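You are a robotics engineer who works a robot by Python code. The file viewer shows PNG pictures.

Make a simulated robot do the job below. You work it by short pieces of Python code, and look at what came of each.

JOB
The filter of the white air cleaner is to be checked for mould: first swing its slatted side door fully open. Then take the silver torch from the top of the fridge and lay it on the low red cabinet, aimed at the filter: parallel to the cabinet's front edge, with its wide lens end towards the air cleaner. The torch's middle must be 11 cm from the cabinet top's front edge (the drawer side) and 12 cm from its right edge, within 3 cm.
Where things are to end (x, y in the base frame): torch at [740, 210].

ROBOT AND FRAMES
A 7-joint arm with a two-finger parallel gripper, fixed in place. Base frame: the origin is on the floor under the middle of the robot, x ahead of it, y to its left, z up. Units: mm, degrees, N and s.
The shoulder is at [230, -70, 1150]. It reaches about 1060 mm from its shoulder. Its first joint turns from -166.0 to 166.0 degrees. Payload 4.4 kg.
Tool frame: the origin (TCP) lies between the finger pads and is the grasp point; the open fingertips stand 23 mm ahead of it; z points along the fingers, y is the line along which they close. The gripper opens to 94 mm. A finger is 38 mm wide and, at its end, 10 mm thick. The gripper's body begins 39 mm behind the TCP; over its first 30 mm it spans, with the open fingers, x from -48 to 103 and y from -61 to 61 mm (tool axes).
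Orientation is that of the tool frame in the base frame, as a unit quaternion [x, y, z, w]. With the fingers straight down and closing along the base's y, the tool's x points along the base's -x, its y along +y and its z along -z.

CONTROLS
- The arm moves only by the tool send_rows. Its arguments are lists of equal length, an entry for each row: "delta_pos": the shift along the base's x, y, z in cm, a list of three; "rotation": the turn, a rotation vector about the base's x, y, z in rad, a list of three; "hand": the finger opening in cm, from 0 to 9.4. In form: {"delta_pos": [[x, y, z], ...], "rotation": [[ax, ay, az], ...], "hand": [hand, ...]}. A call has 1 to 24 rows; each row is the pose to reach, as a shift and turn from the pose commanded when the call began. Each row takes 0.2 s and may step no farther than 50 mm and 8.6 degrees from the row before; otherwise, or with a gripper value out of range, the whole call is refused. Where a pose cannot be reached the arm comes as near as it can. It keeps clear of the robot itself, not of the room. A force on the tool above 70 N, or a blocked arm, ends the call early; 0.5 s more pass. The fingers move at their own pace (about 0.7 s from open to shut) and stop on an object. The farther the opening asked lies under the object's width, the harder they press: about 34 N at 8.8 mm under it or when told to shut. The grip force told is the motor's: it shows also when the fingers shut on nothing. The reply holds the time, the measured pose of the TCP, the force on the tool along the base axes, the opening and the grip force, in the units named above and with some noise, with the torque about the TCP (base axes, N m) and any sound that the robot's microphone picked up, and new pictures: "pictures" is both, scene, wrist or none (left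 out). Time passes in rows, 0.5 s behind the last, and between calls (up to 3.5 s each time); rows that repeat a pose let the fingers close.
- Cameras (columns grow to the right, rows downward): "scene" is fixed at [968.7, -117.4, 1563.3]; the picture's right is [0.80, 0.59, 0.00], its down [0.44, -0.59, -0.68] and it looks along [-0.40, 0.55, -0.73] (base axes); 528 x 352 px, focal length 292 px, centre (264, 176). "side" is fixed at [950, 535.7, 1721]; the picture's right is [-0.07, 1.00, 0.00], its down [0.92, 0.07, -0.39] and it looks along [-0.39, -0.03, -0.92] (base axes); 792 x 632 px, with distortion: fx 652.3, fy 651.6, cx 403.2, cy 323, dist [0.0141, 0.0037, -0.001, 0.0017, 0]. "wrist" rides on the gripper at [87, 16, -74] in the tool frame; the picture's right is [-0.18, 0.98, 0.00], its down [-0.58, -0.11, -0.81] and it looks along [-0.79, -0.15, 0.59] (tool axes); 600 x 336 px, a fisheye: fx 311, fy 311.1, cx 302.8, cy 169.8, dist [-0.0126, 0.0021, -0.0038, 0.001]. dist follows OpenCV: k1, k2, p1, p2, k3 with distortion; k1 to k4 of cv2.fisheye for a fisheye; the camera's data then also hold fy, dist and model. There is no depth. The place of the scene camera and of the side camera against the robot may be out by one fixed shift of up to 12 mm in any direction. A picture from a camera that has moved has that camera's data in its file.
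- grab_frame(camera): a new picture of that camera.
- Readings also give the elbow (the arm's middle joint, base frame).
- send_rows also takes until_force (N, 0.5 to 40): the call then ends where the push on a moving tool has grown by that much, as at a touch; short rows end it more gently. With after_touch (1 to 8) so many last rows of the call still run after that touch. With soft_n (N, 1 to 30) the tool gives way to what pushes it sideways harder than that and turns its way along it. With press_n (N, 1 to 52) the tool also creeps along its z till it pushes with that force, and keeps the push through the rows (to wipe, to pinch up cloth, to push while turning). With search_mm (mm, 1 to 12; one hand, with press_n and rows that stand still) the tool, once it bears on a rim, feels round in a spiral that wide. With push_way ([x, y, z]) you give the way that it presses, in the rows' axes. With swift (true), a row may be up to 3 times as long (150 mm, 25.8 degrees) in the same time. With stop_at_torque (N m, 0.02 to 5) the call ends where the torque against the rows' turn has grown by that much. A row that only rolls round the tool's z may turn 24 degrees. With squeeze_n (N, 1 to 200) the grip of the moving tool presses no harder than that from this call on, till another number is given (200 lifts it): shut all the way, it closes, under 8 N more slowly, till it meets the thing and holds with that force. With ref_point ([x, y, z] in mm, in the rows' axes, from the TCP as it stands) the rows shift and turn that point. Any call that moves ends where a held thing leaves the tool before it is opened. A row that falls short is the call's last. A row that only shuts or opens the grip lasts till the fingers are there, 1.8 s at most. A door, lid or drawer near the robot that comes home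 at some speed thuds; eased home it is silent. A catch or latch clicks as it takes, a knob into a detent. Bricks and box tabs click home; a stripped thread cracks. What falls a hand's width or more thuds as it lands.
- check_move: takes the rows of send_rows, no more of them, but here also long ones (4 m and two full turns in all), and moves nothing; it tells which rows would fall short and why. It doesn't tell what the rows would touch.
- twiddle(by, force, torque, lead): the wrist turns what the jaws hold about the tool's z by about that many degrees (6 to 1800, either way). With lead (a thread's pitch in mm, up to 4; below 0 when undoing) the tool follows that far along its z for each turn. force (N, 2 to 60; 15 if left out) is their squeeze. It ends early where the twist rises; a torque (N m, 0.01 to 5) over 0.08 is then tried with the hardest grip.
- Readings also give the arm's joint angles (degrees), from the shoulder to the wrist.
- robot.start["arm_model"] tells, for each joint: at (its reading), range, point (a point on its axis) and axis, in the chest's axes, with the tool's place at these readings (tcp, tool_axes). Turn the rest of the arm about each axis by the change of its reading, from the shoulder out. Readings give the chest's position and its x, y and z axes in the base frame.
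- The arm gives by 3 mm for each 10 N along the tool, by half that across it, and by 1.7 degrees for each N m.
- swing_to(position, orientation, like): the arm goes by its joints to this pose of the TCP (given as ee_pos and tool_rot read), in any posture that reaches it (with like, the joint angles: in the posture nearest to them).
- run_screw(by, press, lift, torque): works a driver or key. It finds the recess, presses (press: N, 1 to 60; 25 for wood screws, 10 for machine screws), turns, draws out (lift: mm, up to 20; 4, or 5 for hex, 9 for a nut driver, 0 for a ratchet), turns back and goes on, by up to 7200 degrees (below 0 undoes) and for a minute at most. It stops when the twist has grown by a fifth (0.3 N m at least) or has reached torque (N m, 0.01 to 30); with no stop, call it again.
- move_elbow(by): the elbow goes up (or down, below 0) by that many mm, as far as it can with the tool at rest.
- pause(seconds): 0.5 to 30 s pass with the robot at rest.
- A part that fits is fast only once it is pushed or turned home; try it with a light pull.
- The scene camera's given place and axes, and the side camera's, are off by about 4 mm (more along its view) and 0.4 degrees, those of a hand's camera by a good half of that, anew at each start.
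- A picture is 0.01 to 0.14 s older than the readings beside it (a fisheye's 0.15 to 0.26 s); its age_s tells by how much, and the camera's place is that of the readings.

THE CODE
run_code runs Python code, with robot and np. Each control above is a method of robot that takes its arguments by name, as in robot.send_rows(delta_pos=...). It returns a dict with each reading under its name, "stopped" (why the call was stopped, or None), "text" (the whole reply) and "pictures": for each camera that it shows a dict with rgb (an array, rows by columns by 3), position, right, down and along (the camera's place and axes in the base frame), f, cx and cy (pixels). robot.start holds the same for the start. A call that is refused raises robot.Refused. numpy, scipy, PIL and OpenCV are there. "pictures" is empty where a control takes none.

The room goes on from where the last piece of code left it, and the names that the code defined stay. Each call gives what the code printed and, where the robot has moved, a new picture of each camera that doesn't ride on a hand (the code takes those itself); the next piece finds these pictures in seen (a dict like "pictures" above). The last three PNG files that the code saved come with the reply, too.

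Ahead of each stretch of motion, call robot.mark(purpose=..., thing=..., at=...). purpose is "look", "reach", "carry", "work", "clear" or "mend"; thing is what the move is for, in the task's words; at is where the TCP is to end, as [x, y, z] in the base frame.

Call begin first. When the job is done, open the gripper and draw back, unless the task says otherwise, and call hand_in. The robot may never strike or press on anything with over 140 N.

Request:
begin()

```text
The code runs in /workdir/runs/start0.
clock: 0.0
ee_pos: [477.0, 251.6, 1112.2]
tool_rot: [-0.001, 1.0, 0.0, -0.001]
contact_force: [0.5, -0.5, -0.4]
moment: [0.01, 0.02, -0.02]
grip_width: 93.8
gripper_force: 0.0
joint angles: [-53.0, 10.6, -0.4, 133.4, 0.1, 36.0, 52.4]
elbow: [308.8, 31.8, 1601.9]
chest position: [231.1, 1.0, 1149.0]
chest axes: [[1.0, 0.0, -0.001], [0.0, 1.0, -0.0002], [0.001, 0.0002, 1.0]]
at 0 s; pictures: scene, side
```

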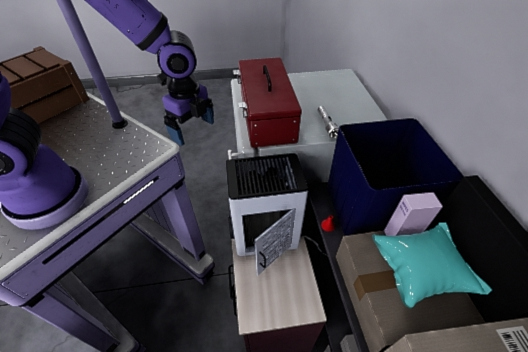

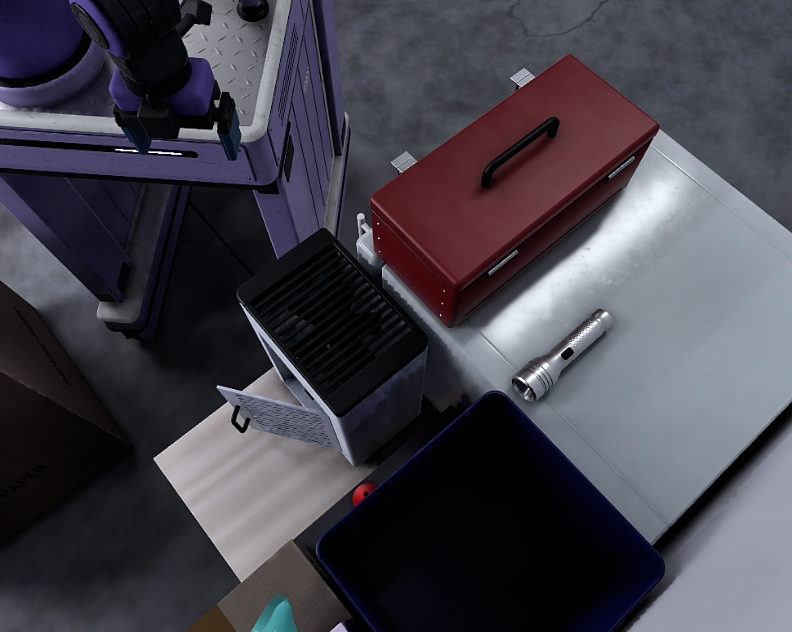

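```python
import cv2
from PIL import Image
s=robot.start
for k,v in s.items():
    if k!='pictures': print(k,v)
for c,p in s['pictures'].items():
    print(c,{k:v for k,v in p.items() if k!='rgb'})
w=robot.grab_frame(camera='wrist')
print(w.keys())
print([m for m in dir(robot) if not m.startswith('_')])
```

```text
stopped None
text clock: 0.0
ee_pos: [477.0, 251.6, 1112.2]
tool_rot: [-0.001, 1.0, 0.0, -0.001]
contact_force: [0.5, -0.5, -0.4]
moment: [0.01, 0.02, -0.02]
grip_width: 93.8
gripper_force: 0.0
joint angles: [-53.0, 10.6, -0.4, 133.4, 0.1, 36.0, 52.4]
elbow: [308.8, 31.8, 1601.9]
chest position: [231.1, 1.0, 1149.0]
chest axes: [[1.0, 0.0, -0.001], [0.0, 1.0, -0.0002], [0.001, 0.0002, 1.0]]
clock 0.0
ee_pos [477.0, 251.6, 1112.2]
tool_rot [-0.001, 1.0, 0.0, -0.001]
contact_force [0.5, -0.5, -0.4]
moment [0.01, 0.02, -0.02]
grip_width 93.8
gripper_force 0.0
joint angles [-53.0, 10.6, -0.4, 133.4, 0.1, 36.0, 52.4]
elbow [308.8, 31.8, 1601.9]
chest position [231.1, 1.0, 1149.0]
chest axes [[1.0, 0.0, -0.001], [0.0, 1.0, -0.0002], [0.001, 0.0002, 1.0]]
arm_model {'at': [-52.96, 10.59, -0.42, 133.4, 0.13, 36.0, 52.43], 'range': [[-164.0, 164.0], [-84.0, 118.0], [-147.0, 147.0], [2.0, 147.0], [-164.0, 164.0], [-115.0, 115.0], [-172.0, 172.0]], 'point': [[-1.0, -70.2, -159.5], [-1.2, -70.2, 0.5], [14.2, -49.8, 138.1], [75.0, 30.7, 451.4], [143.1, 119.3, 369.0], [244.2, 250.4, 141.6], [244.2, 250.4, 71.6]], 'axis': [[0.001, 0.0002, -1.0], [-0.7982, 0.6024, -0.0007], [0.1097, 0.1465, 0.9831], [-0.7938, 0.6082, -0.002], [0.3593, 0.4662, -0.8085], [-0.7926, 0.6097, -0.0007], [0.0011, 0.0003, -1.0]], 'slides': [False, False, False, False, False, False, False], 'tcp': [244.4, 250.5, -35.4], 'tool_axes': [[-1.0, -0.0001, -0.0011], [-0.0001, 1.0, 0.0003], [0.0011, 0.0003, -1.0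]]}
scene {'position': array([ 968.7, -117.4, 1563.3]), 'right': array([0.8039, 0.5947, 0.    ]), 'down': array([ 0.4366, -0.5902, -0.679 ]), 'along': array([-0.4038,  0.5459, -0.7341]), 'f': 292.3, 'cx': 264.0, 'cy': 176.0, 'age_s': 0.098}
wrist {'position': array([ 389.6,  266.6, 1189.1]), 'right': array([ 1.842e-01,  9.829e-01, -5.000e-04]), 'down': array([ 0.5819, -0.1086,  0.8059]), 'along': array([ 0.7922, -0.1488, -0.592 ]), 'f': 311.0, 'cx': 302.8, 'cy': 169.8, 'fy': 311.1, 'dist': array([-0.0126,  0.0021, -0.0038,  0.001 ]), 'model': 'fisheye', 'age_s': 0.198}
side {'position': array([ 950. ,  535.7, 1721. ]), 'right': array([-0.0729,  0.9973,  0.    ]), 'down': array([ 0.9185,  0.0672, -0.3897]), 'along': array([-0.3887, -0.0284, -0.9209]), 'f': 652.3, 'cx': 403.2, 'cy': 323.0, 'fy': 651.6, 'dist': array([ 0.0141,  0.0037, -0.001 ,  0.0017,  0.    ]), 'model': 'radial', 'age_s': 0.114}
dict_keys(['stopped', 'text', 'taken', 'pictures'])
['Refused', 'start']
at 0 s; pictures: none, as the robot has not moved
```

```python
from scipy.spatial.transform import Rotation as R
def ray(cam,uv):
    u,v=uv
    fx=cam['f']; fy=cam.get('fy',fx)
    K=np.array([[fx,0,cam['cx']],[0,fy,cam['cy']],[0,0,1.]])
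    pt=np.array([[[u,v]]],float)
    m=cam.get('model')
    if m=='fisheye': x,y=cv2.fisheye.undistortPoints(pt,K,np.array(cam['dist'],float))[0,0]
    elif m=='radial': x,y=cv2.undistortPoints(pt,K,np.array(cam['dist'],float))[0,0]
    else: x,y=(u-cam['cx'])/fx,(v-cam['cy'])/fy
    d=x*np.array(cam['right'])+y*np.array(cam['down'])+np.array(cam['along'])
    return np.array(cam['position'],float),d/np.linalg.norm(d)
def proj(cam,P):
    P=np.atleast_2d(np.array(P,float))-cam['position']
    Q=np.stack([P@cam['right'],P@cam['down'],P@cam['along']],1)
    fx=cam['f']; fy=cam.get('fy',fx)
    K=np.array([[fx,0,cam['cx']],[0,fy,cam['cy']],[0,0,1.]])
    m=cam.get('model')
    if m=='fisheye': o=cv2.fisheye.projectPoints(Q[None],np.zeros(3),np.zeros(3),K,np.array(cam['dist'],float))[0][0]
    else: o=cv2.projectPoints(Q,np.zeros(3),np.zeros(3),K,np.array(cam['dist'],float) if m=='radial' else np.zeros(5))[0][:,0]
    return o
def tri(*obs):
    A=np.zeros((3,3));b=np.zeros(3);rs=[]
    for cam,uv in obs:
        o,d=ray(cam,uv);M=np.eye(3)-np.outer(d,d);A+=M;b+=M@o;rs.append((o,M))
    X=np.linalg.solve(A,b)
    return X.round(1),[round(float(np.linalg.norm(M@(X-o))),1) for o,M in rs]
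def onz(cam,uv,z):
    o,d=ray(cam,uv);return (o+d*(z-o[2])/d[2]).round(1)
def crop(cam,x0,y0,x1,y1,k,name,gamma=1.0,pts=None,grid=True,step=10):
    im=cam['rgb'][y0:y1,x0:x1]
    im=(255*(im/255.)**gamma).astype(np.uint8)
    im=cv2.resize(im,None,fx=k,fy=k,interpolation=cv2.INTER_CUBIC)
    if grid:
        for x in range((x0//step+1)*step,x1,step):
            X=int((x-x0+.5)*k);cv2.line(im,(X,0),(X,7),(255,255,0),1)
            if x%(2*step)==0: cv2.putText(im,str(x),(X-12,20),0,0.4,(255,255,0),1)
        for y in range((y0//step+1)*step,y1,step):
            Y=int((y-y0+.5)*k);cv2.line(im,(0,Y),(7,Y),(255,255,0),1)
            if y%(2*step)==0: cv2.putText(im,str(y),(9,Y+4),0,0.4,(255,255,0),1)
    if pts is not None:
        for u,v in pts: cv2.circle(im,(int((u-x0+.5)*k),int((v-y0+.5)*k)),3,(0,255,0),-1)
    Image.fromarray(im).save(name)
S0=s['pictures']['scene'];D0=s['pictures']['side'];W0=s['pictures']['wrist']
crop(S0,205,135,345,352,5,'a.png',0.7)
crop(D0,140,210,450,600,3,'b.png',0.7)
crop(W0,0,0,600,336,2,'c.png',0.8,step=20)
```

```text
at 0 s; pictures: a.png, b.png, c.png
```

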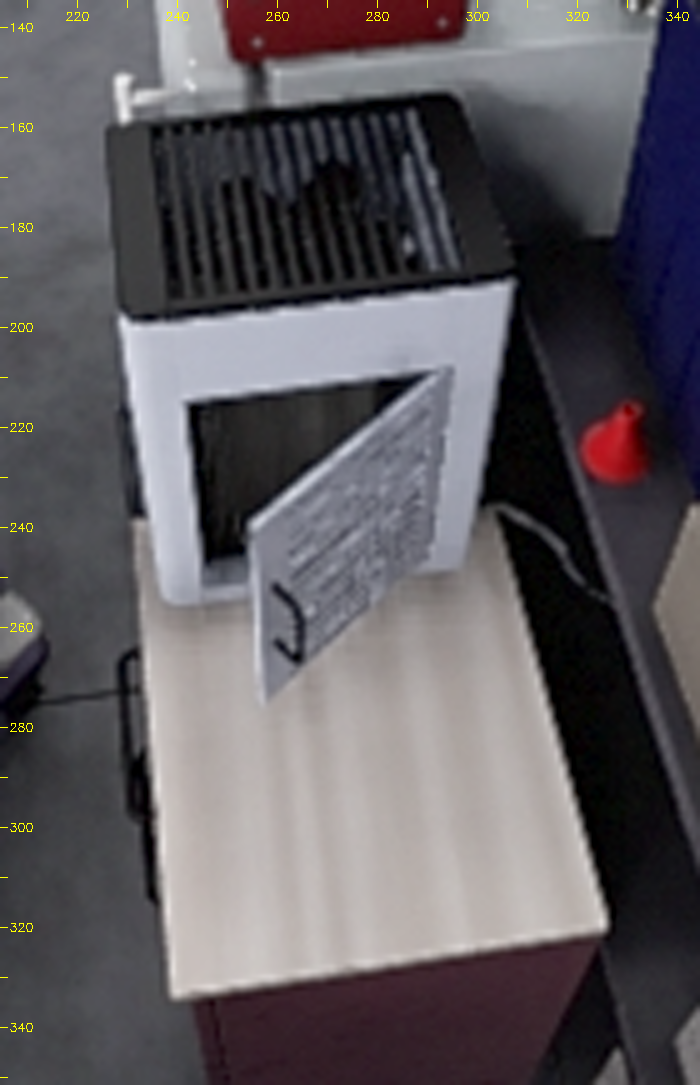

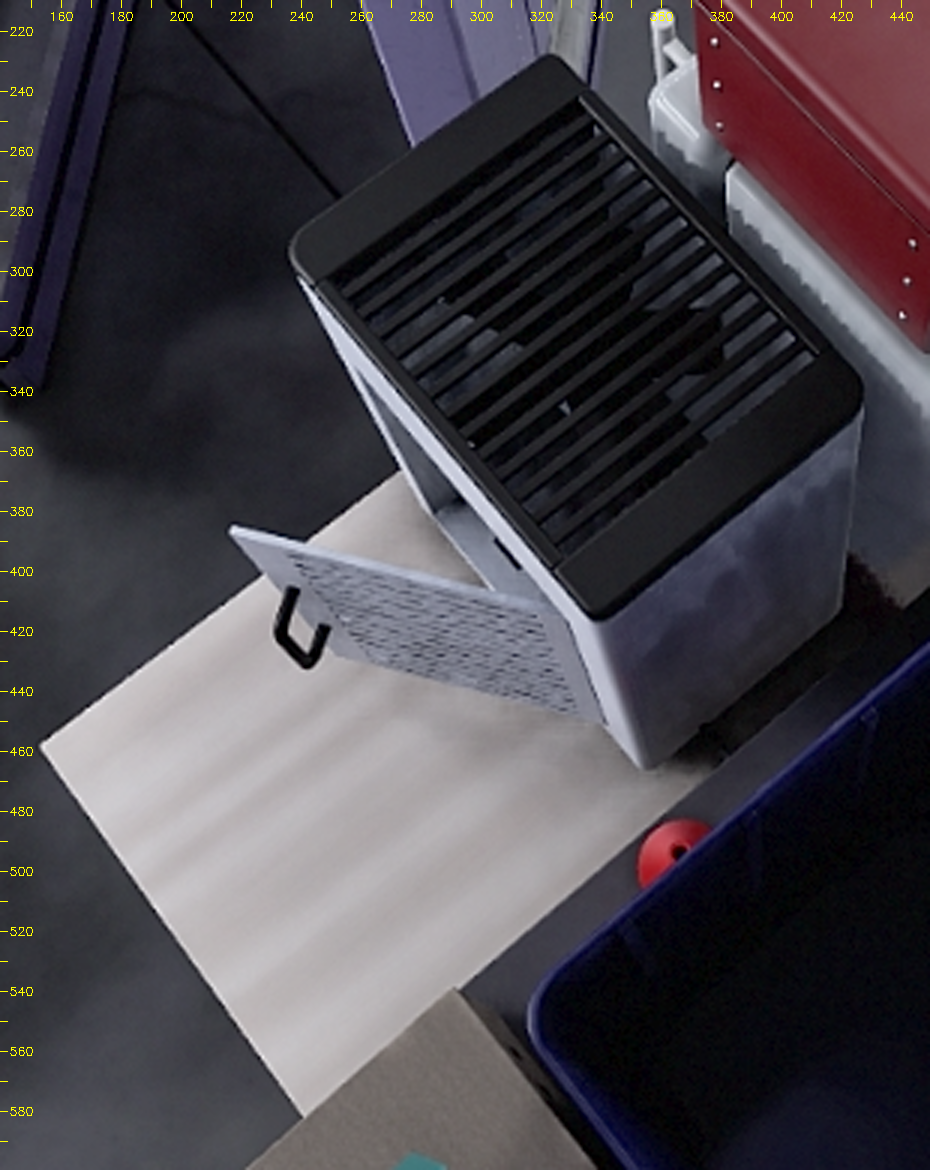

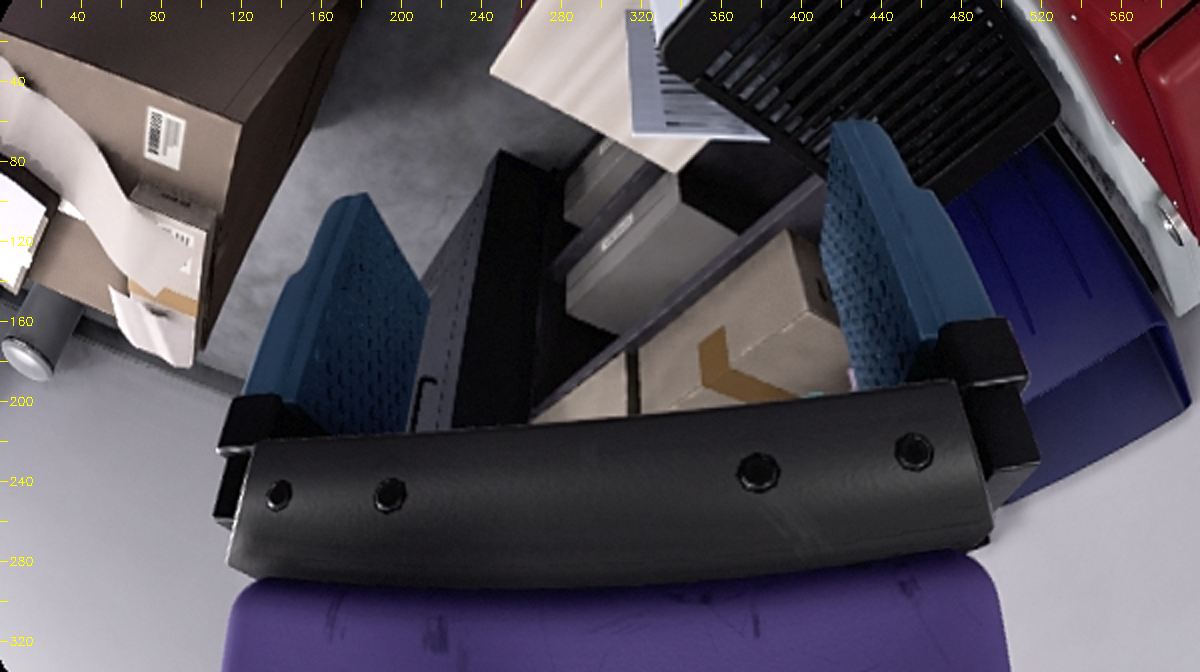

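```python
a=lambda X,Y:(205+X/5-.5,135+Y/5-.5)
b=lambda X,Y:(140+X/3-.5,210+Y/3-.5)
c=lambda X,Y:(X/2-.5,Y/2-.5)
print('cab FR',tri((S0,a(170,997)),(D0,b(41,746)),(W0,c(490,72))),tri((S0,a(170,997)),(D0,b(41,746))))
print('cab BR',tri((S0,a(608,928)),(W0,c(676,173))))
print('door top free',tri((S0,a(252,524)),(D0,b(232,529))))
print('door top hinge',tri((S0,a(447,368)),(D0,b(545,602))))
print('door bot free',tri((S0,a(264,703)),(D0,b(335,658))))
print('door bot hinge',tri((S0,a(435,557)),(D0,b(603,724))))
print('handle top root',tri((S0,a(276,587)),(D0,b(294,591))))
print('handle top out',tri((S0,a(298,603)),(D0,b(279,634))))
print('handle bot out',tri((S0,a(300,660)),(D0,b(309,666))))
print('handle bot root',tri((S0,a(279,643)),(D0,b(324,627))))
print('ac top FR',tri((S0,a(120,312)),(D0,b(288,256))))
print('ac top BR',tri((S0,a(515,272)),(D0,b(597,616))))
print('ac top BL',tri((S0,a(458,94)),(D0,b(866,390))))
print('ac top FL',tri((S0,a(106,125)),(D0,b(552,52))))
print('funnel top',tri((S0,a(630,409)),(D0,b(680,853))))
crop(S0,240,195,310,285,12,'a.png',0.8,step=5)
crop(D0,205,360,365,480,7,'b.png',0.8,step=5)
crop(D0,490,290,640,420,7,'c.png',0.9,step=5)
```

```text
cab FR (array([738.4,  51.5, 492. ]), [2.1, 3.6, 1.9]) (array([740.6,  51.9, 499.9]), [1.8, 1.8])
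cab BR (array([950. , 263.6, 489.4]), [2.1, 2.1])
door top free (array([675.4, 235.5, 784.9]), [1.9, 1.9])
door top hinge (array([707.1, 397.9, 794.5]), [1.4, 1.4])
door bot free (array([680.4, 235.2, 539.8]), [2.6, 2.6])
door bot hinge (array([713.9, 405. , 546.9]), [1.0, 1.0])
handle top root (array([682.7, 247.5, 697.8]), [1.3, 1.3])
handle top out (array([705.3, 244.7, 703.2]), [3.9, 3.9])
handle bot out (array([706.2, 243.6, 627.3]), [2.3, 2.3])
handle bot root (array([683.7, 247.1, 621.7]), [0.4, 0.4])
ac top FR (array([559.1, 263.6, 871.2]), [5.4, 5.4])
ac top BR (array([729.9, 433. , 871.9]), [0.8, 0.8])
ac top BL (array([615.6, 546.1, 875.2]), [0.2, 0.2])
ac top FL (array([442.8, 378.2, 874.8]), [1.9, 1.9])
funnel top (array([812.3, 471.6, 750.5]), [1.4, 1.4])
at 0 s; pictures: a.png, b.png, c.png
```

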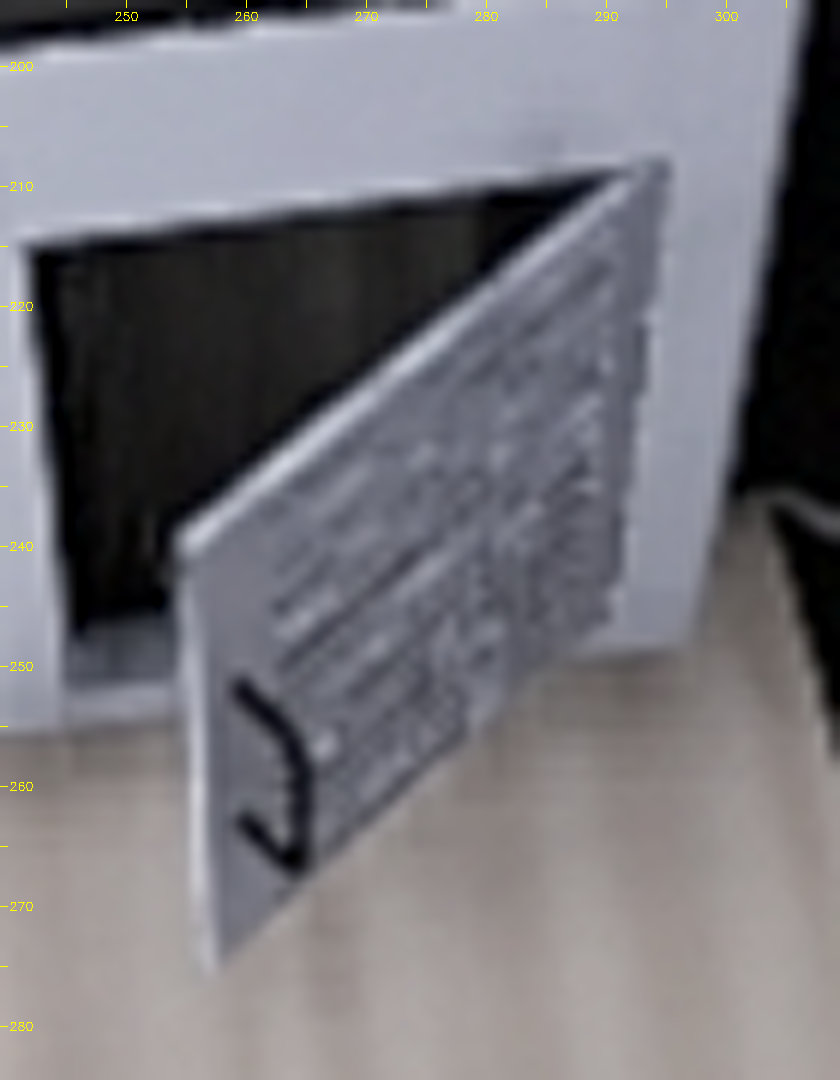

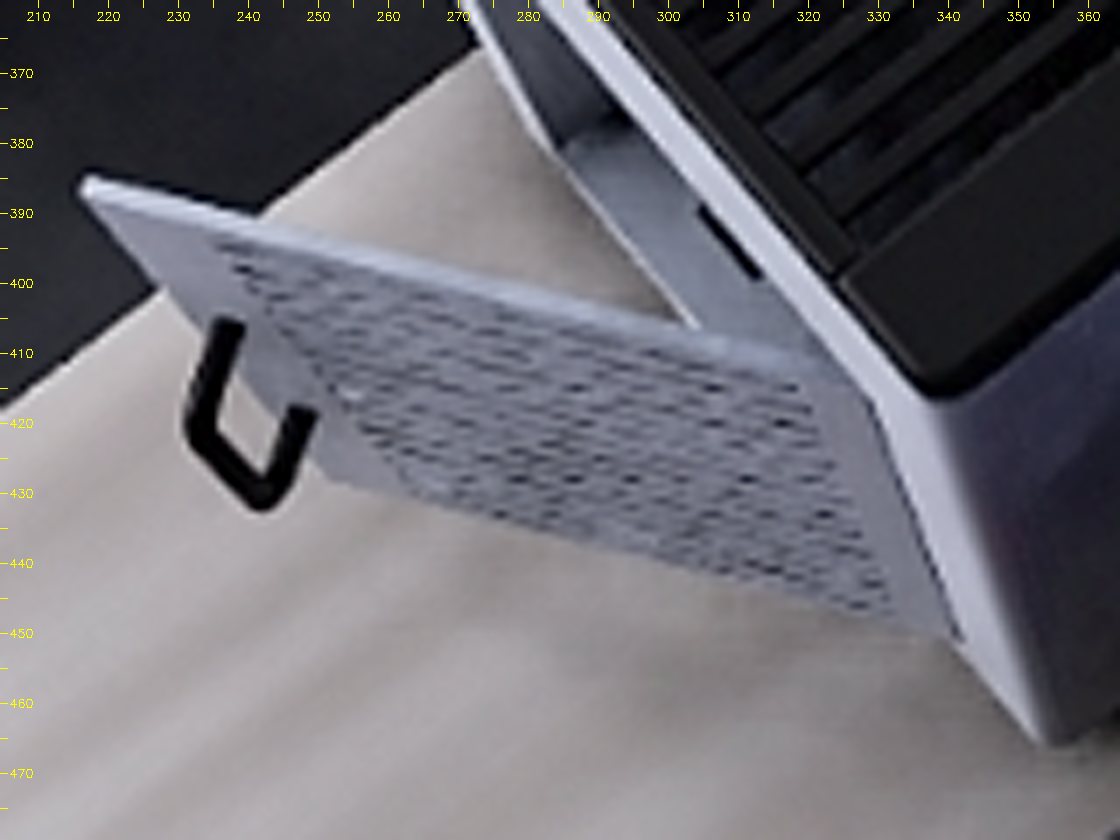

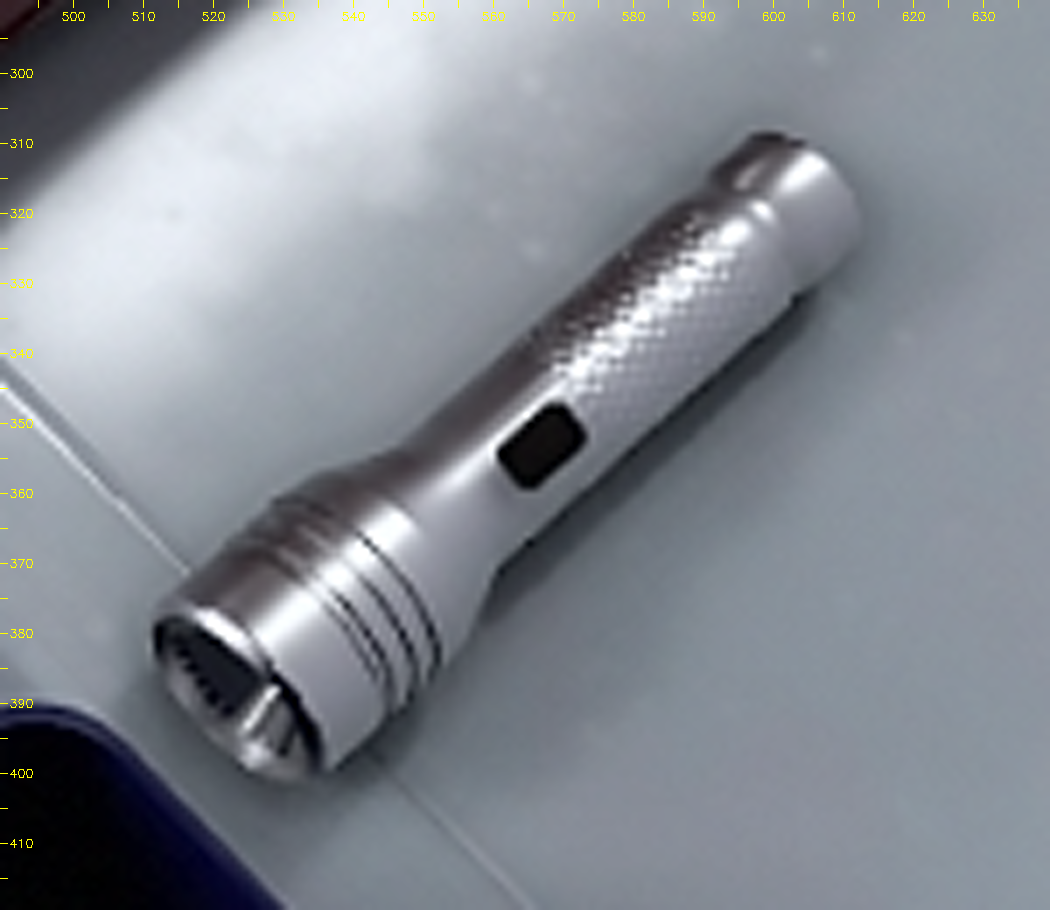

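```python
def avg(camname,n=8):
    fr=[robot.grab_frame(camera=camname)['pictures'][camname] for _ in range(n)]
    o=dict(fr[-1]);o['rgb']=np.mean([f['rgb'].astype(float) for f in fr],0).round().astype(np.uint8)
    return o
crop(S0,300,90,360,150,14,'a.png',0.9,step=5)
crop(S0,215,50,528,352,4,'b.png',0.6,step=10)
crop(D0,180,380,700,632,3,'c.png',0.5,step=10)
```

```text
at 0 s; pictures: a.png, b.png, c.png
```

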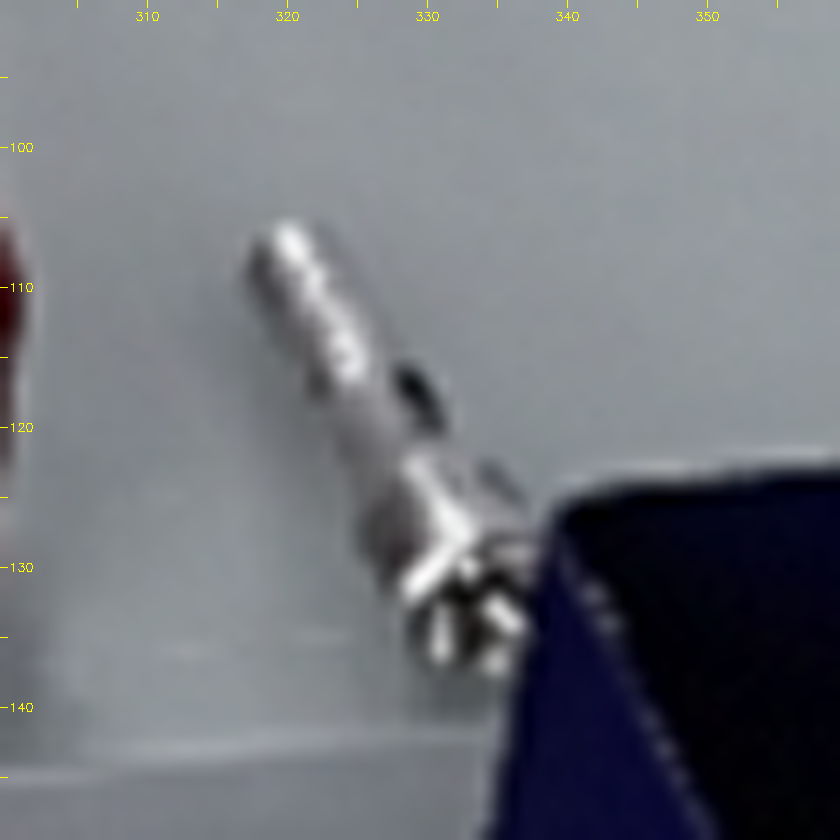

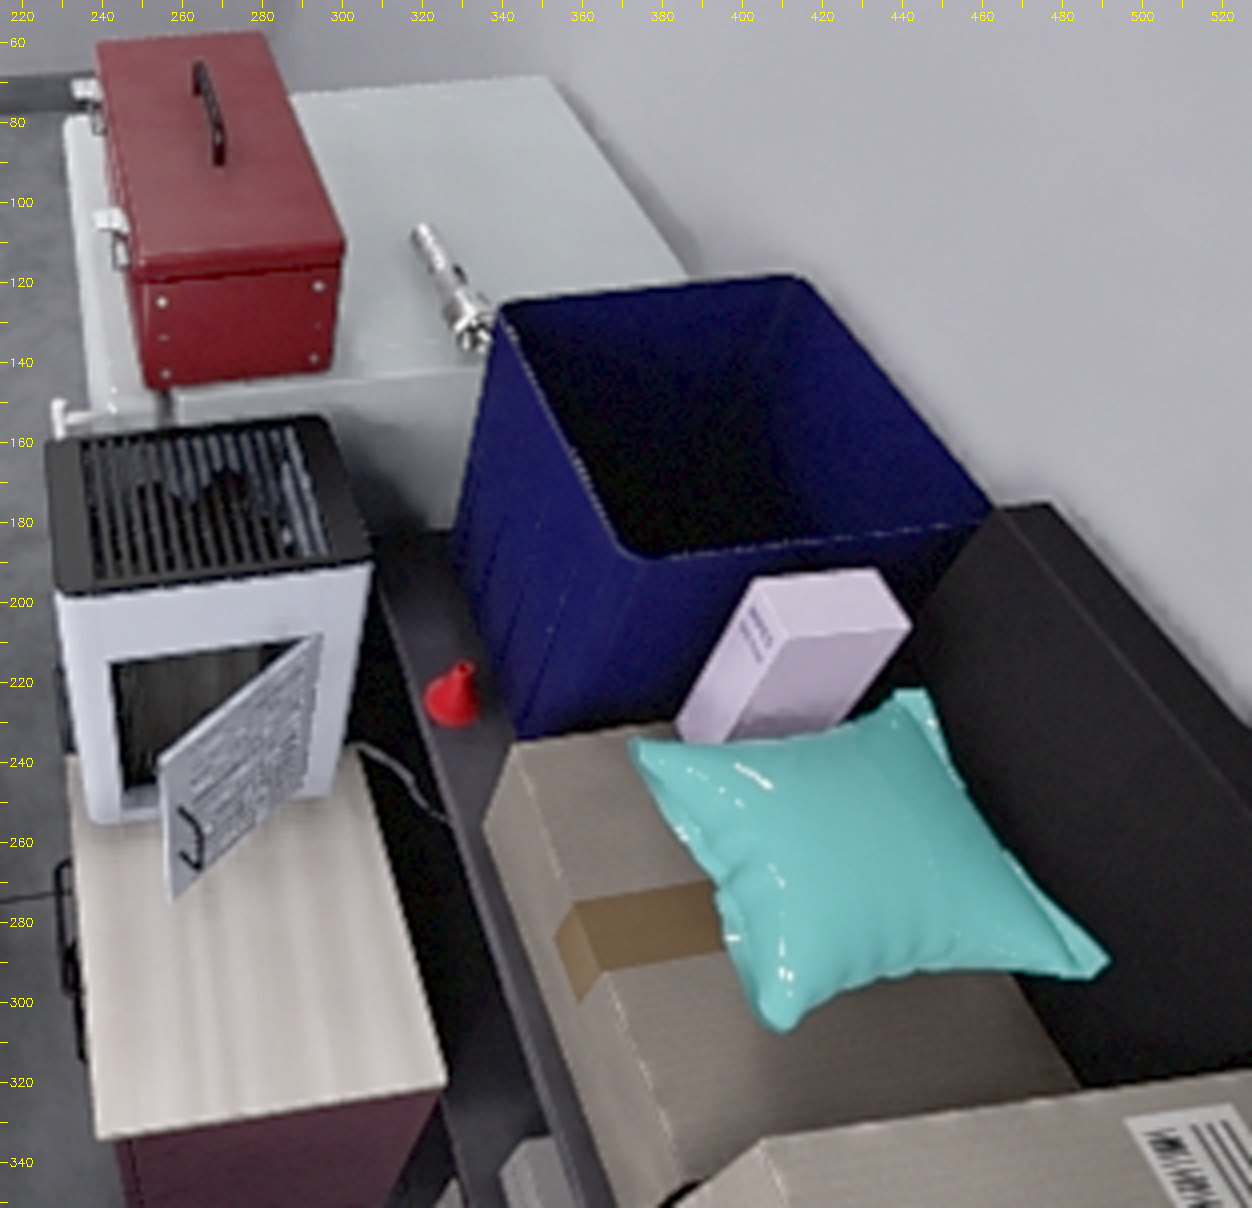

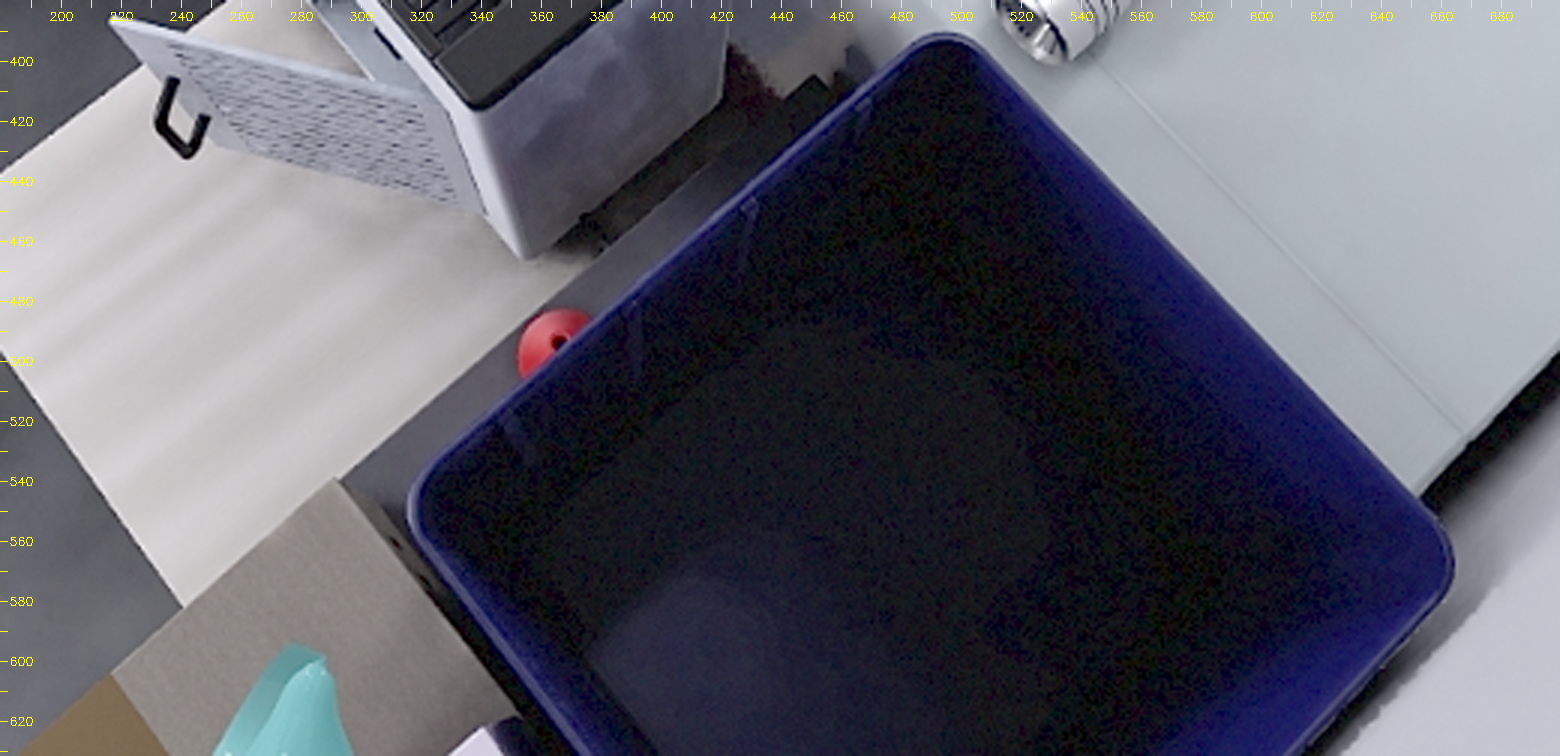

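```python
sb=lambda X,Y:(215+X/4-.5,50+Y/4-.5)
dc=lambda X,Y:(180+X/3-.5,380+Y/3-.5)
dt=lambda X,Y:(490+X/7-.5,290+Y/7-.5)
st=lambda X,Y:(300+X/14-.5,90+Y/14-.5)
O=np.array([739,52,0.]); 
ang=np.radians(45)
Bk=np.array([np.cos(ang),np.sin(ang),0]);Lf=np.array([-np.sin(ang),np.cos(ang),0]);Z=np.array([0,0,1.])
def loc(P): P=np.array(P)-O; return np.array([P@Bk,P@Lf,P[2]]).round(0)
def show(n,*o):
    X,e=tri(*o);print(n,X,e,'local(back,left,z)',loc(X));return X
lens=show('lens',(S0,st(466,614)),(D0,dt(238,697)))
tail=show('tail',(S0,st(287,262)),(D0,dt(813,186)))
show('switch',(S0,st(420,395)),(D0,dt(541,446)))
show('bin FL',(S0,sb(500,308)),(D0,dc(945,33)))
show('bin FR',(S0,sb(632,555)),(D0,dc(409,515)))
show('bin BL',(S0,sb(800,277)),(D0,dc(1453,565)))
show('box top FL',(S0,sb(514,745)),(D0,dc(334,479)))
show('box tape',(S0,sb(574,903)),(D0,dc(111,674)))
show('pillow',(S0,sb(632,738)),(D0,dc(297,646)))
show('toolbox top FR',(S0,sb(133,260)),(D0,(371,198)))
show('toolbox top BR',(S0,sb(343,238)),(D0,(457,285)))
show('toolbox top BL',(S0,sb(262,32)),(D0,(659,125)))
show('toolbox top FL',(S0,sb(98,43)),(D0,(570,54)))
show('toolbox bot BR',(S0,sb(330,370)),(D0,(451,327)))
show('toolbox handle',(S0,sb(219,135)),(D0,(486,172)))
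for uv in [sb(380,592),sb(450,810),sb(570,1180)]:
    for z in (680,700,720): print('shelf edge',z,loc(onz(S0,uv,z)))
for uv in [dc(345,478),dc(700,172),dc(815,76)]:
    for z in (680,700,720): print('shelf edge side',z,loc(onz(D0,uv,z)))
for uv in [b(41,746),b(398,470),b(304,1115)]: print('cab',onz(D0,uv,495),loc(onz(D0,uv,495)))
for uv in [a(170,997),a(133,520),a(608,928),a(495,510)]: print('cab sc',onz(S0,uv,495),loc(onz(S0,uv,495)))
for P in [[675.4, 235.5, 784.9],[707.1, 397.9, 794.5],[713.9, 405. , 546.9],[729.9, 433. , 871.9],[559.1, 263.6, 871.2],[740,210,500],[812.3, 471.6, 750.5]]: print(P,loc(P))
print(np.linalg.norm(lens-tail),np.degrees(np.arctan2(*(lens-tail)[[1,0]])))
```

```text
lens [687.1 671.8 913.5] [2.9, 2.9] local(back,left,z) [402. 475. 914.]
tail [575.  782.6 911.1] [2.9, 2.9] local(back,left,z) [401. 633. 911.]
switch [641.8 724.5 930.4] [1.4, 1.4] local(back,left,z) [407. 544. 930.]
bin FL [718.  625.7 987.8] [0.3, 0.3] local(back,left,z) [391. 421. 988.]
bin FR [906.8 439.8 990.6] [3.5, 3.5] local(back,left,z) [393. 156. 991.]
bin BL [898.1 804.6 990.6] [1.2, 1.2] local(back,left,z) [645. 420. 991.]
box top FL [887.1 382.6 818.5] [1.4, 1.4] local(back,left,z) [338. 129. 818.]
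box tape [972.1 298.8 815.3] [1.1, 1.1] local(back,left,z) [339.  10. 815.]
pillow [955.1 388.5 886.7] [1.0, 1.0] local(back,left,z) [391.  85. 887.]
toolbox top FR [ 483.2  460.2 1025.4] [4.7, 4.7] local(back,left,z) [ 108.  470. 1025.]
toolbox top BR [ 602.4  573.5 1032.7] [3.7, 3.7] local(back,left,z) [ 272.  465. 1033.]
toolbox top BL [ 350.8  827.5 1031.8] [2.6, 2.6] local(back,left,z) [ 274.  823. 1032.]
toolbox top FL [ 234.3  714.7 1030.5] [2.9, 2.9] local(back,left,z) [ 112.  825. 1030.]
toolbox bot BR [600.9 575.7 896.7] [2.2, 2.2] local(back,left,z) [273. 468. 897.]
toolbox handle [ 461.8  600.7 1061.3] [2.9, 2.9] local(back,left,z) [ 192.  584. 1061.]
shelf edge 680 [320. 388. 680.]
shelf edge 700 [314. 373. 700.]
shelf edge 720 [308. 358. 720.]
shelf edge 680 [319. 155. 680.]
shelf edge 700 [313. 145. 700.]
shelf edge 720 [307. 135. 720.]
shelf edge 680 [ 319. -121.  680.]
shelf edge 700 [ 313. -124.  700.]
shelf edge 720 [ 307. -128.  720.]
shelf edge side 680 [320. 123. 680.]
shelf edge side 700 [323. 124. 700.]
shelf edge side 720 [326. 125. 720.]
shelf edge side 680 [319. 362. 680.]
shelf edge side 700 [322. 359. 700.]
shelf edge side 720 [326. 356. 720.]
shelf edge side 680 [320. 445. 680.]
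shelf edge side 700 [323. 440. 700.]
shelf edge side 720 [327. 435. 720.]
cab [741.6  50.3 495. ] [  1.  -3. 495.]
cab [544.5 245.1 495. ] [ -1. 274. 495.]
cab [942.  250.6 495. ] [284.  -3. 495.]
cab sc [737.7  52.6 495. ] [ -0.   1. 495.]
cab sc [481.6 311.2 495. ] [  1. 365. 495.]
cab sc [950.9 263.7 495. ] [300.  -0. 495.]
cab sc [718.6 498.3 495. ] [301. 330. 495.]
[675.4, 235.5, 784.9] [ 85. 175. 785.]
[707.1, 397.9, 794.5] [222. 267. 794.]
[713.9, 405.0, 546.9] [232. 267. 547.]
[729.9, 433.0, 871.9] [263. 276. 872.]
[559.1, 263.6, 871.2] [ 22. 277. 871.]
[740, 210, 500] [112. 111. 500.]
[812.3, 471.6, 750.5] [349. 245. 750.]
157.63505320835216 -44.66584266997938
at 0 s; pictures: none, as the robot has not moved
```

```python
def pose(r): return np.array(r['ee_pos'],float),R.from_quat(r['tool_rot'])
P0,R0=pose(s)
def box(x0,x1,y0,y1,z0,z1): return np.array([[x,y,z] for x in (x0,x1) for y in (y0,y1) for z in (z0,z1)],float)
pts=np.vstack([box(-48,103,-61,61,-39,-69),[[0,47,23],[0,-47,23],[0,0,0]]])
Wp=P0+R0.apply(pts)
crop(S0,120,10,240,160,7,'a.png',0.6,pts=proj(S0,Wp))
crop(D0,60,0,260,180,6,'b.png',0.55,pts=proj(D0,Wp))
```

```text
at 0 s; pictures: a.png, b.png
```

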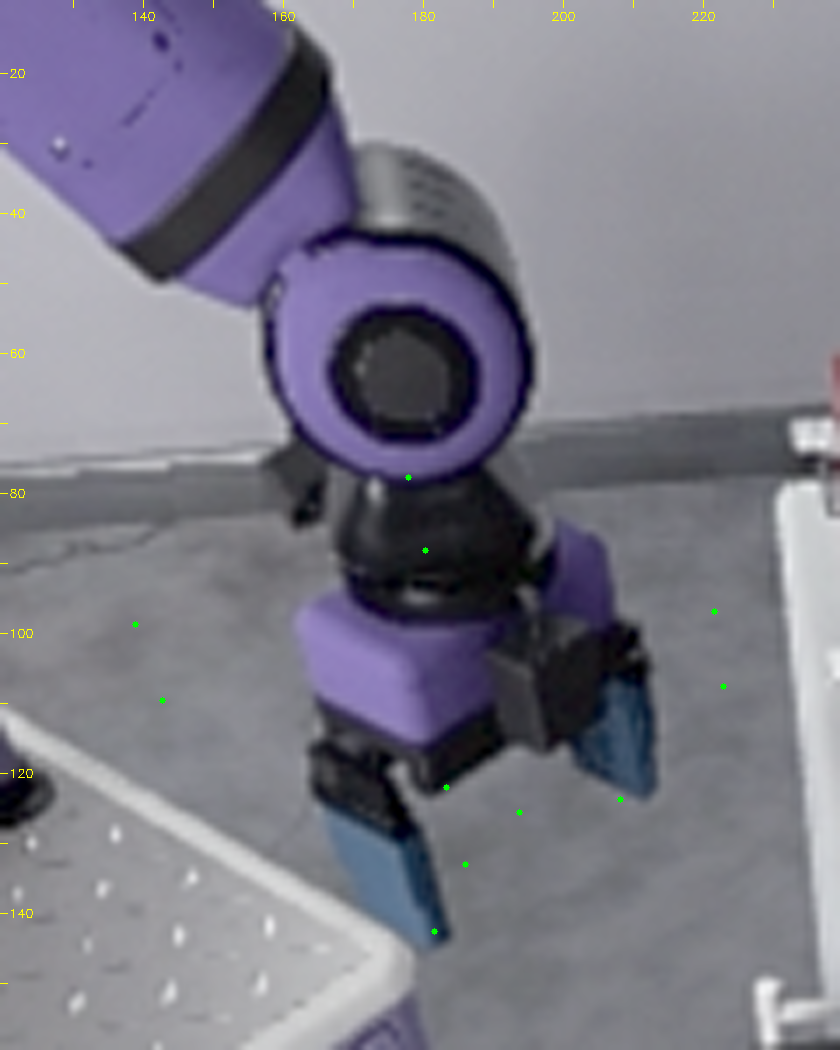

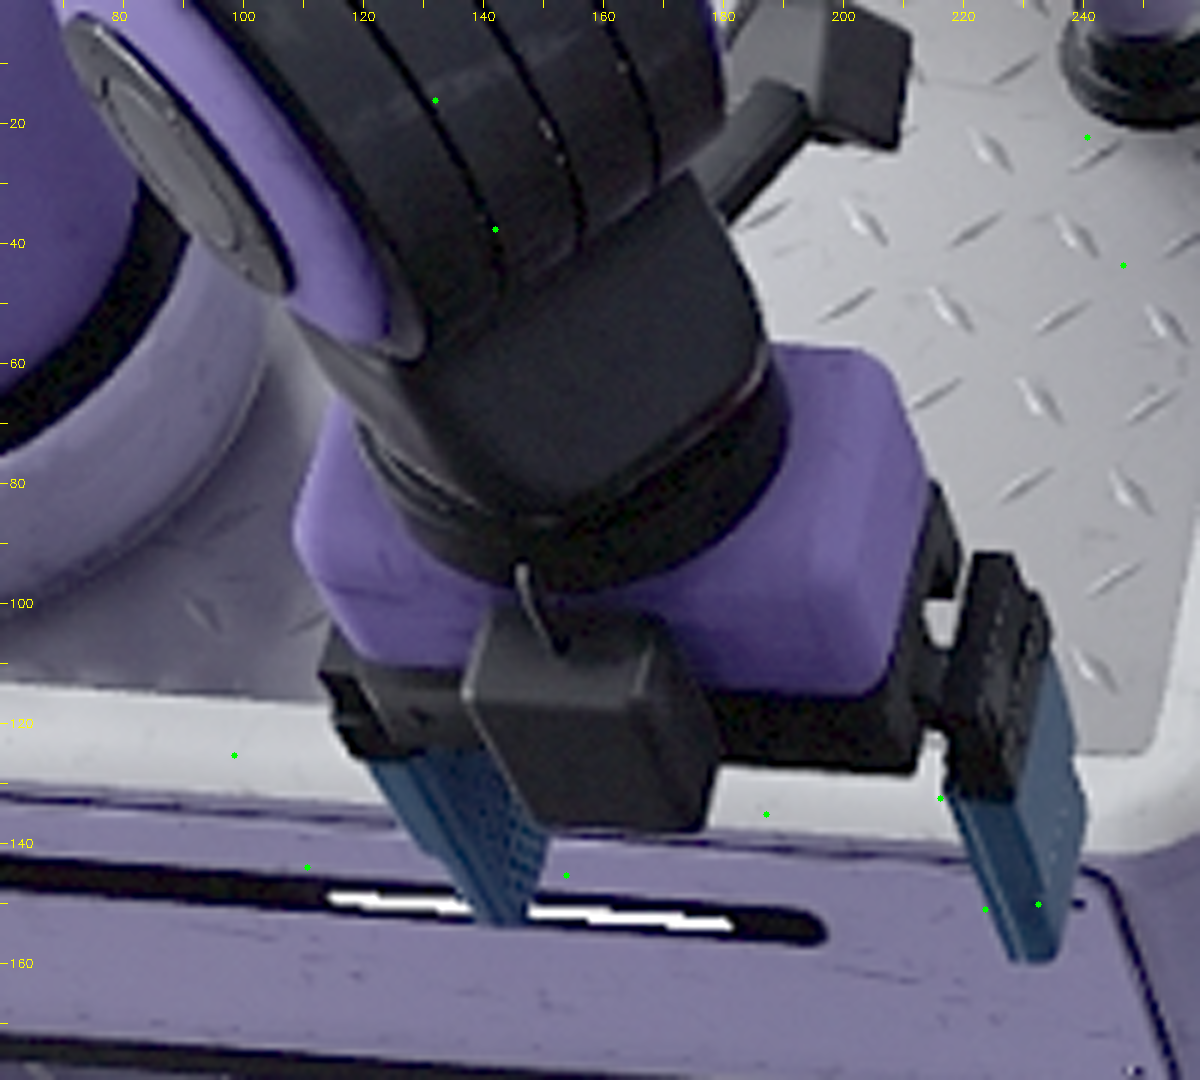

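```python
from scipy.interpolate import PchipInterpolator, CubicSpline
from scipy.spatial.transform import Slerp
def Wd(b_,l_,z_): return O+b_*Bk+l_*Lf+z_*Z
def down(yaw):
    t=np.radians(yaw);x=np.array([np.cos(t),np.sin(t),0]);z=-Z
    return R.from_matrix(np.stack([x,np.cross(z,x),z],1))
cmd=[P0.copy(),R0]
def retime(Ps,Rs,vmax=40,wmax=7.5,ramp=3,ramp_end=None):
    # dense poses -> row indices with eased start and end
    ramp_end=ramp if ramp_end is None else ramp_end
    dp=np.linalg.norm(np.diff(Ps,axis=0),axis=1)/vmax
    dr=np.degrees((Rs[1:]*Rs[:-1].inv()).magnitude())/wmax
    c_=np.r_[0,np.cumsum(np.maximum(dp,dr))]
    n=1
    while True:
        i=np.arange(n);v=np.minimum(1,np.minimum((i+1)/(ramp+1),(n-i)/(ramp_end+1)))
        if v.sum()>=c_[-1]:break
        n+=1
    t=np.cumsum(v)/v.sum()*c_[-1]
    idx=np.clip(np.searchsorted(c_,t-1e-9),0,len(Ps)-1)
    return Ps[idx],Rs[idx]
def bez(pts,n=2000):
    from math import comb
    pts=np.array(pts,float);m=len(pts)-1;t=np.linspace(0,1,n)[:,None]
    return sum(comb(m,i)*t**i*(1-t)**(m-i)*pts[i] for i in range(m+1))
def mkrows(Ps,Rs,hand):
    hand=np.broadcast_to(hand,(len(Ps),))
    return dict(delta_pos=((Ps-cmd[0])/10).round(4).tolist(),rotation=(Rs*cmd[1].inv()).as_rotvec().round(5).tolist(),hand=[float(h) for h in hand])
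def go(Ps,Rs,hand,**kw):
    global last
    r=robot.send_rows(**mkrows(Ps,Rs,hand),**kw);last=r
    if r['stopped'] is None: cmd[0]=Ps[-1].copy();cmd[1]=Rs[len(Ps)-1]
    else: cmd[0],cmd[1]=pose(r)
    print(r['text']);print('stopped:',r['stopped'],'local',loc(r['ee_pos']))
    return r
Rd=R.from_rotvec(Bk*np.radians(10))*down(225)
print('tool z local',[round(float(Rd.apply([0,0,1])@v),2) for v in (Bk,Lf,Z)])
Pa=Wd(77,205,850)
Ps=bez([cmd[0],Wd(60,215,1060),Wd(77,197,960),Pa])
t=np.linspace(0,1,len(Ps))
Rs=Slerp([0,1],R.concatenate([cmd[1],Rd]))(np.clip(t/0.75,0,1))
Ps,Rs=retime(Ps,Rs)
hand=np.clip(9.4*(1-(np.arange(len(Ps))+1)/6),0,9.4)
print(len(Ps),robot.check_move(**mkrows(Ps,Rs,hand))['text'])
robot.mark(purpose='reach',thing="air cleaner's slatted side door",at=Wd(77,209,788).round().tolist())
r=go(Ps,Rs,hand)
W1=robot.grab_frame(camera='wrist')['pictures']['wrist']
crop(W1,0,0,600,336,2,'c.png',0.8,step=20,pts=proj(W1,[[675.4,235.5,785],[707,398,794]]))
```

```text
tool z local [0.0, 0.17, -0.98]
12 every row is in reach
clock: 3.4
ee_pos: [647.1, 250.9, 853.0]
tool_rot: [-0.381, 0.921, 0.08, -0.033]
contact_force: [-0.1, 0.3, 0.6]
moment: [0.02, -0.01, -0.04]
grip_width: 0.0
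gripper_force: 26.0
joint angles: [-23.8, 51.0, 13.0, 115.2, -1.4, 16.6, -11.3]
elbow: [579.2, 92.8, 1409.6]
joints allow a turn about the tool's z of: [240.0, -220.0]
chest position: [231.5, 1.1, 1148.9]
chest axes: [[1.0, 0.0, -0.0014], [0.0, 1.0, -0.0003], [0.0014, 0.0003, 1.0]]
stopped: None local [ 76. 206. 853.]
at 3 s; pictures: scene, side, c.png
```

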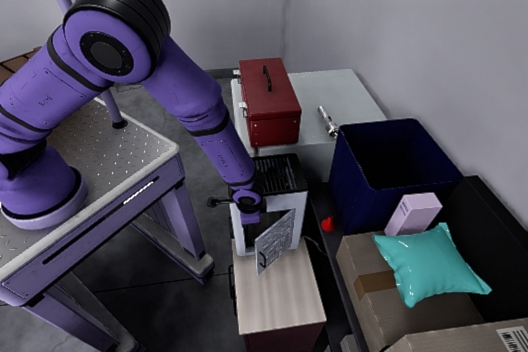

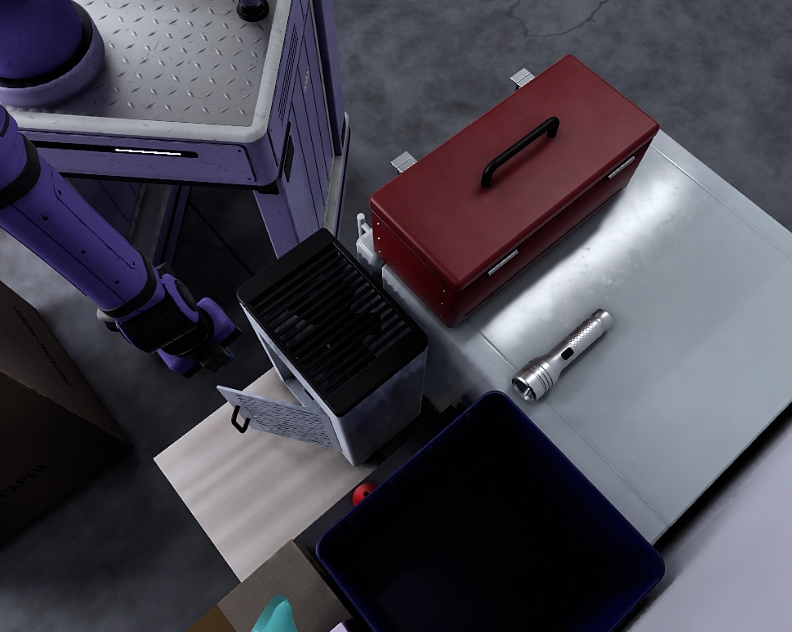

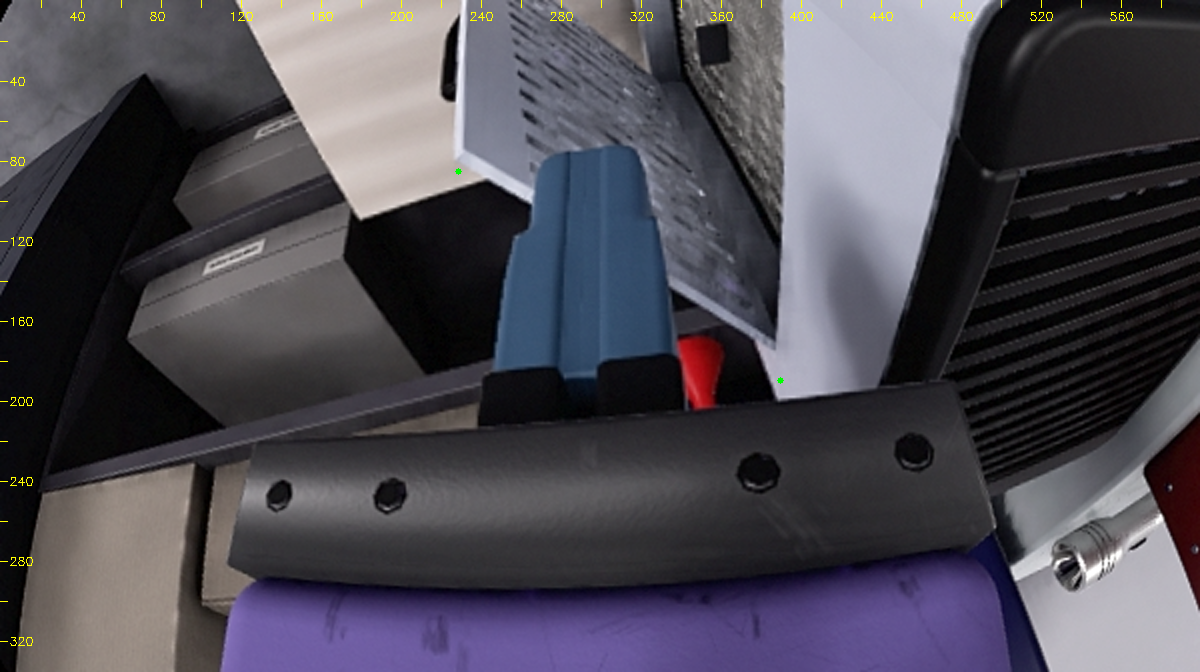

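```python
db=lambda X,Y:(205+X/7-.5,360+Y/7-.5)
sa=lambda X,Y:(240+X/12-.5,195+Y/12-.5)
show('door top free',(S0,sa(181,540)),(D0,db(85,184)),(W1,c(459,157)))
show('door top free',(D0,db(85,184)),(W1,c(459,157)))
show('door top free',(S0,sa(181,540)),(W1,c(459,157)))
show('door top hinge',(S0,sa(670,160)),(D0,db(868,394)))
show('door bot hinge',(S0,sa(615,622)),(D0,db(960,640)))
for z in (775,780,785):
    print(z,[loc(onz(W1,uv,z)) for uv in (c(459,157),c(528,198),c(675,285),c(774,347))],[loc(onz(D0,uv,z)) for uv in (db(85,184),db(800,360),db(868,394))])
show('cab BR',(S0,a(608,928)),(W0,c(676,173)),(W1,c(360,219)))
show('lens',(S0,st(466,614)),(D0,dt(238,697)),(W1,c(1070,566)))
show('lens',(D0,dt(238,697)),(W1,c(1070,566)))
show('lens',(D0,dt(238,697)),(W0,c(1173,222)),(W1,c(1070,566)))
print(W1['position'])
```

```text
door top free [673.9 234.8 781.7] [2.1, 2.4, 0.8] local(back,left,z) [ 83. 175. 782.]
door top free [675.2 234.5 779.1] [0.8, 0.8] local(back,left,z) [ 84. 174. 779.]
door top free [672.4 234.6 783.2] [0.6, 0.6] local(back,left,z) [ 82. 176. 783.]
door top hinge [709.7 407.9 784.8] [1.1, 1.1] local(back,left,z) [231. 272. 785.]
door bot hinge [711.4 406.  538.4] [0.2, 0.2] local(back,left,z) [231. 270. 538.]
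775 [array([ 87., 174., 775.]), array([109., 189., 775.]), array([166., 230., 775.]), array([224., 271., 775.])] [array([ 82., 173., 775.]), array([214., 266., 775.]), array([229., 273., 775.])]
780 [array([ 83., 175., 780.]), array([105., 190., 780.]), array([160., 229., 780.]), array([217., 269., 780.])] [array([ 84., 173., 780.]), array([215., 266., 780.]), array([231., 272., 780.])]
785 [array([ 80., 176., 785.]), array([101., 190., 785.]), array([154., 228., 785.]), array([209., 267., 785.])] [array([ 86., 173., 785.]), array([217., 265., 785.]), array([232., 272., 785.])]
cab BR [950.  263.  489.6] [2.6, 1.7, 1.1] local(back,left,z) [298.   0. 490.]
lens [687.2 673.1 909.1] [5.0, 1.5, 3.6] local(back,left,z) [403. 476. 909.]
lens [689.  672.8 906.9] [0.9, 0.9] local(back,left,z) [404. 474. 907.]
lens [688.9 674.3 908.2] [1.5, 2.7, 2.1] local(back,left,z) [405. 475. 908.]
[583.  193.1 927.8]
at 3 s; pictures: none, as the robot has not moved
```

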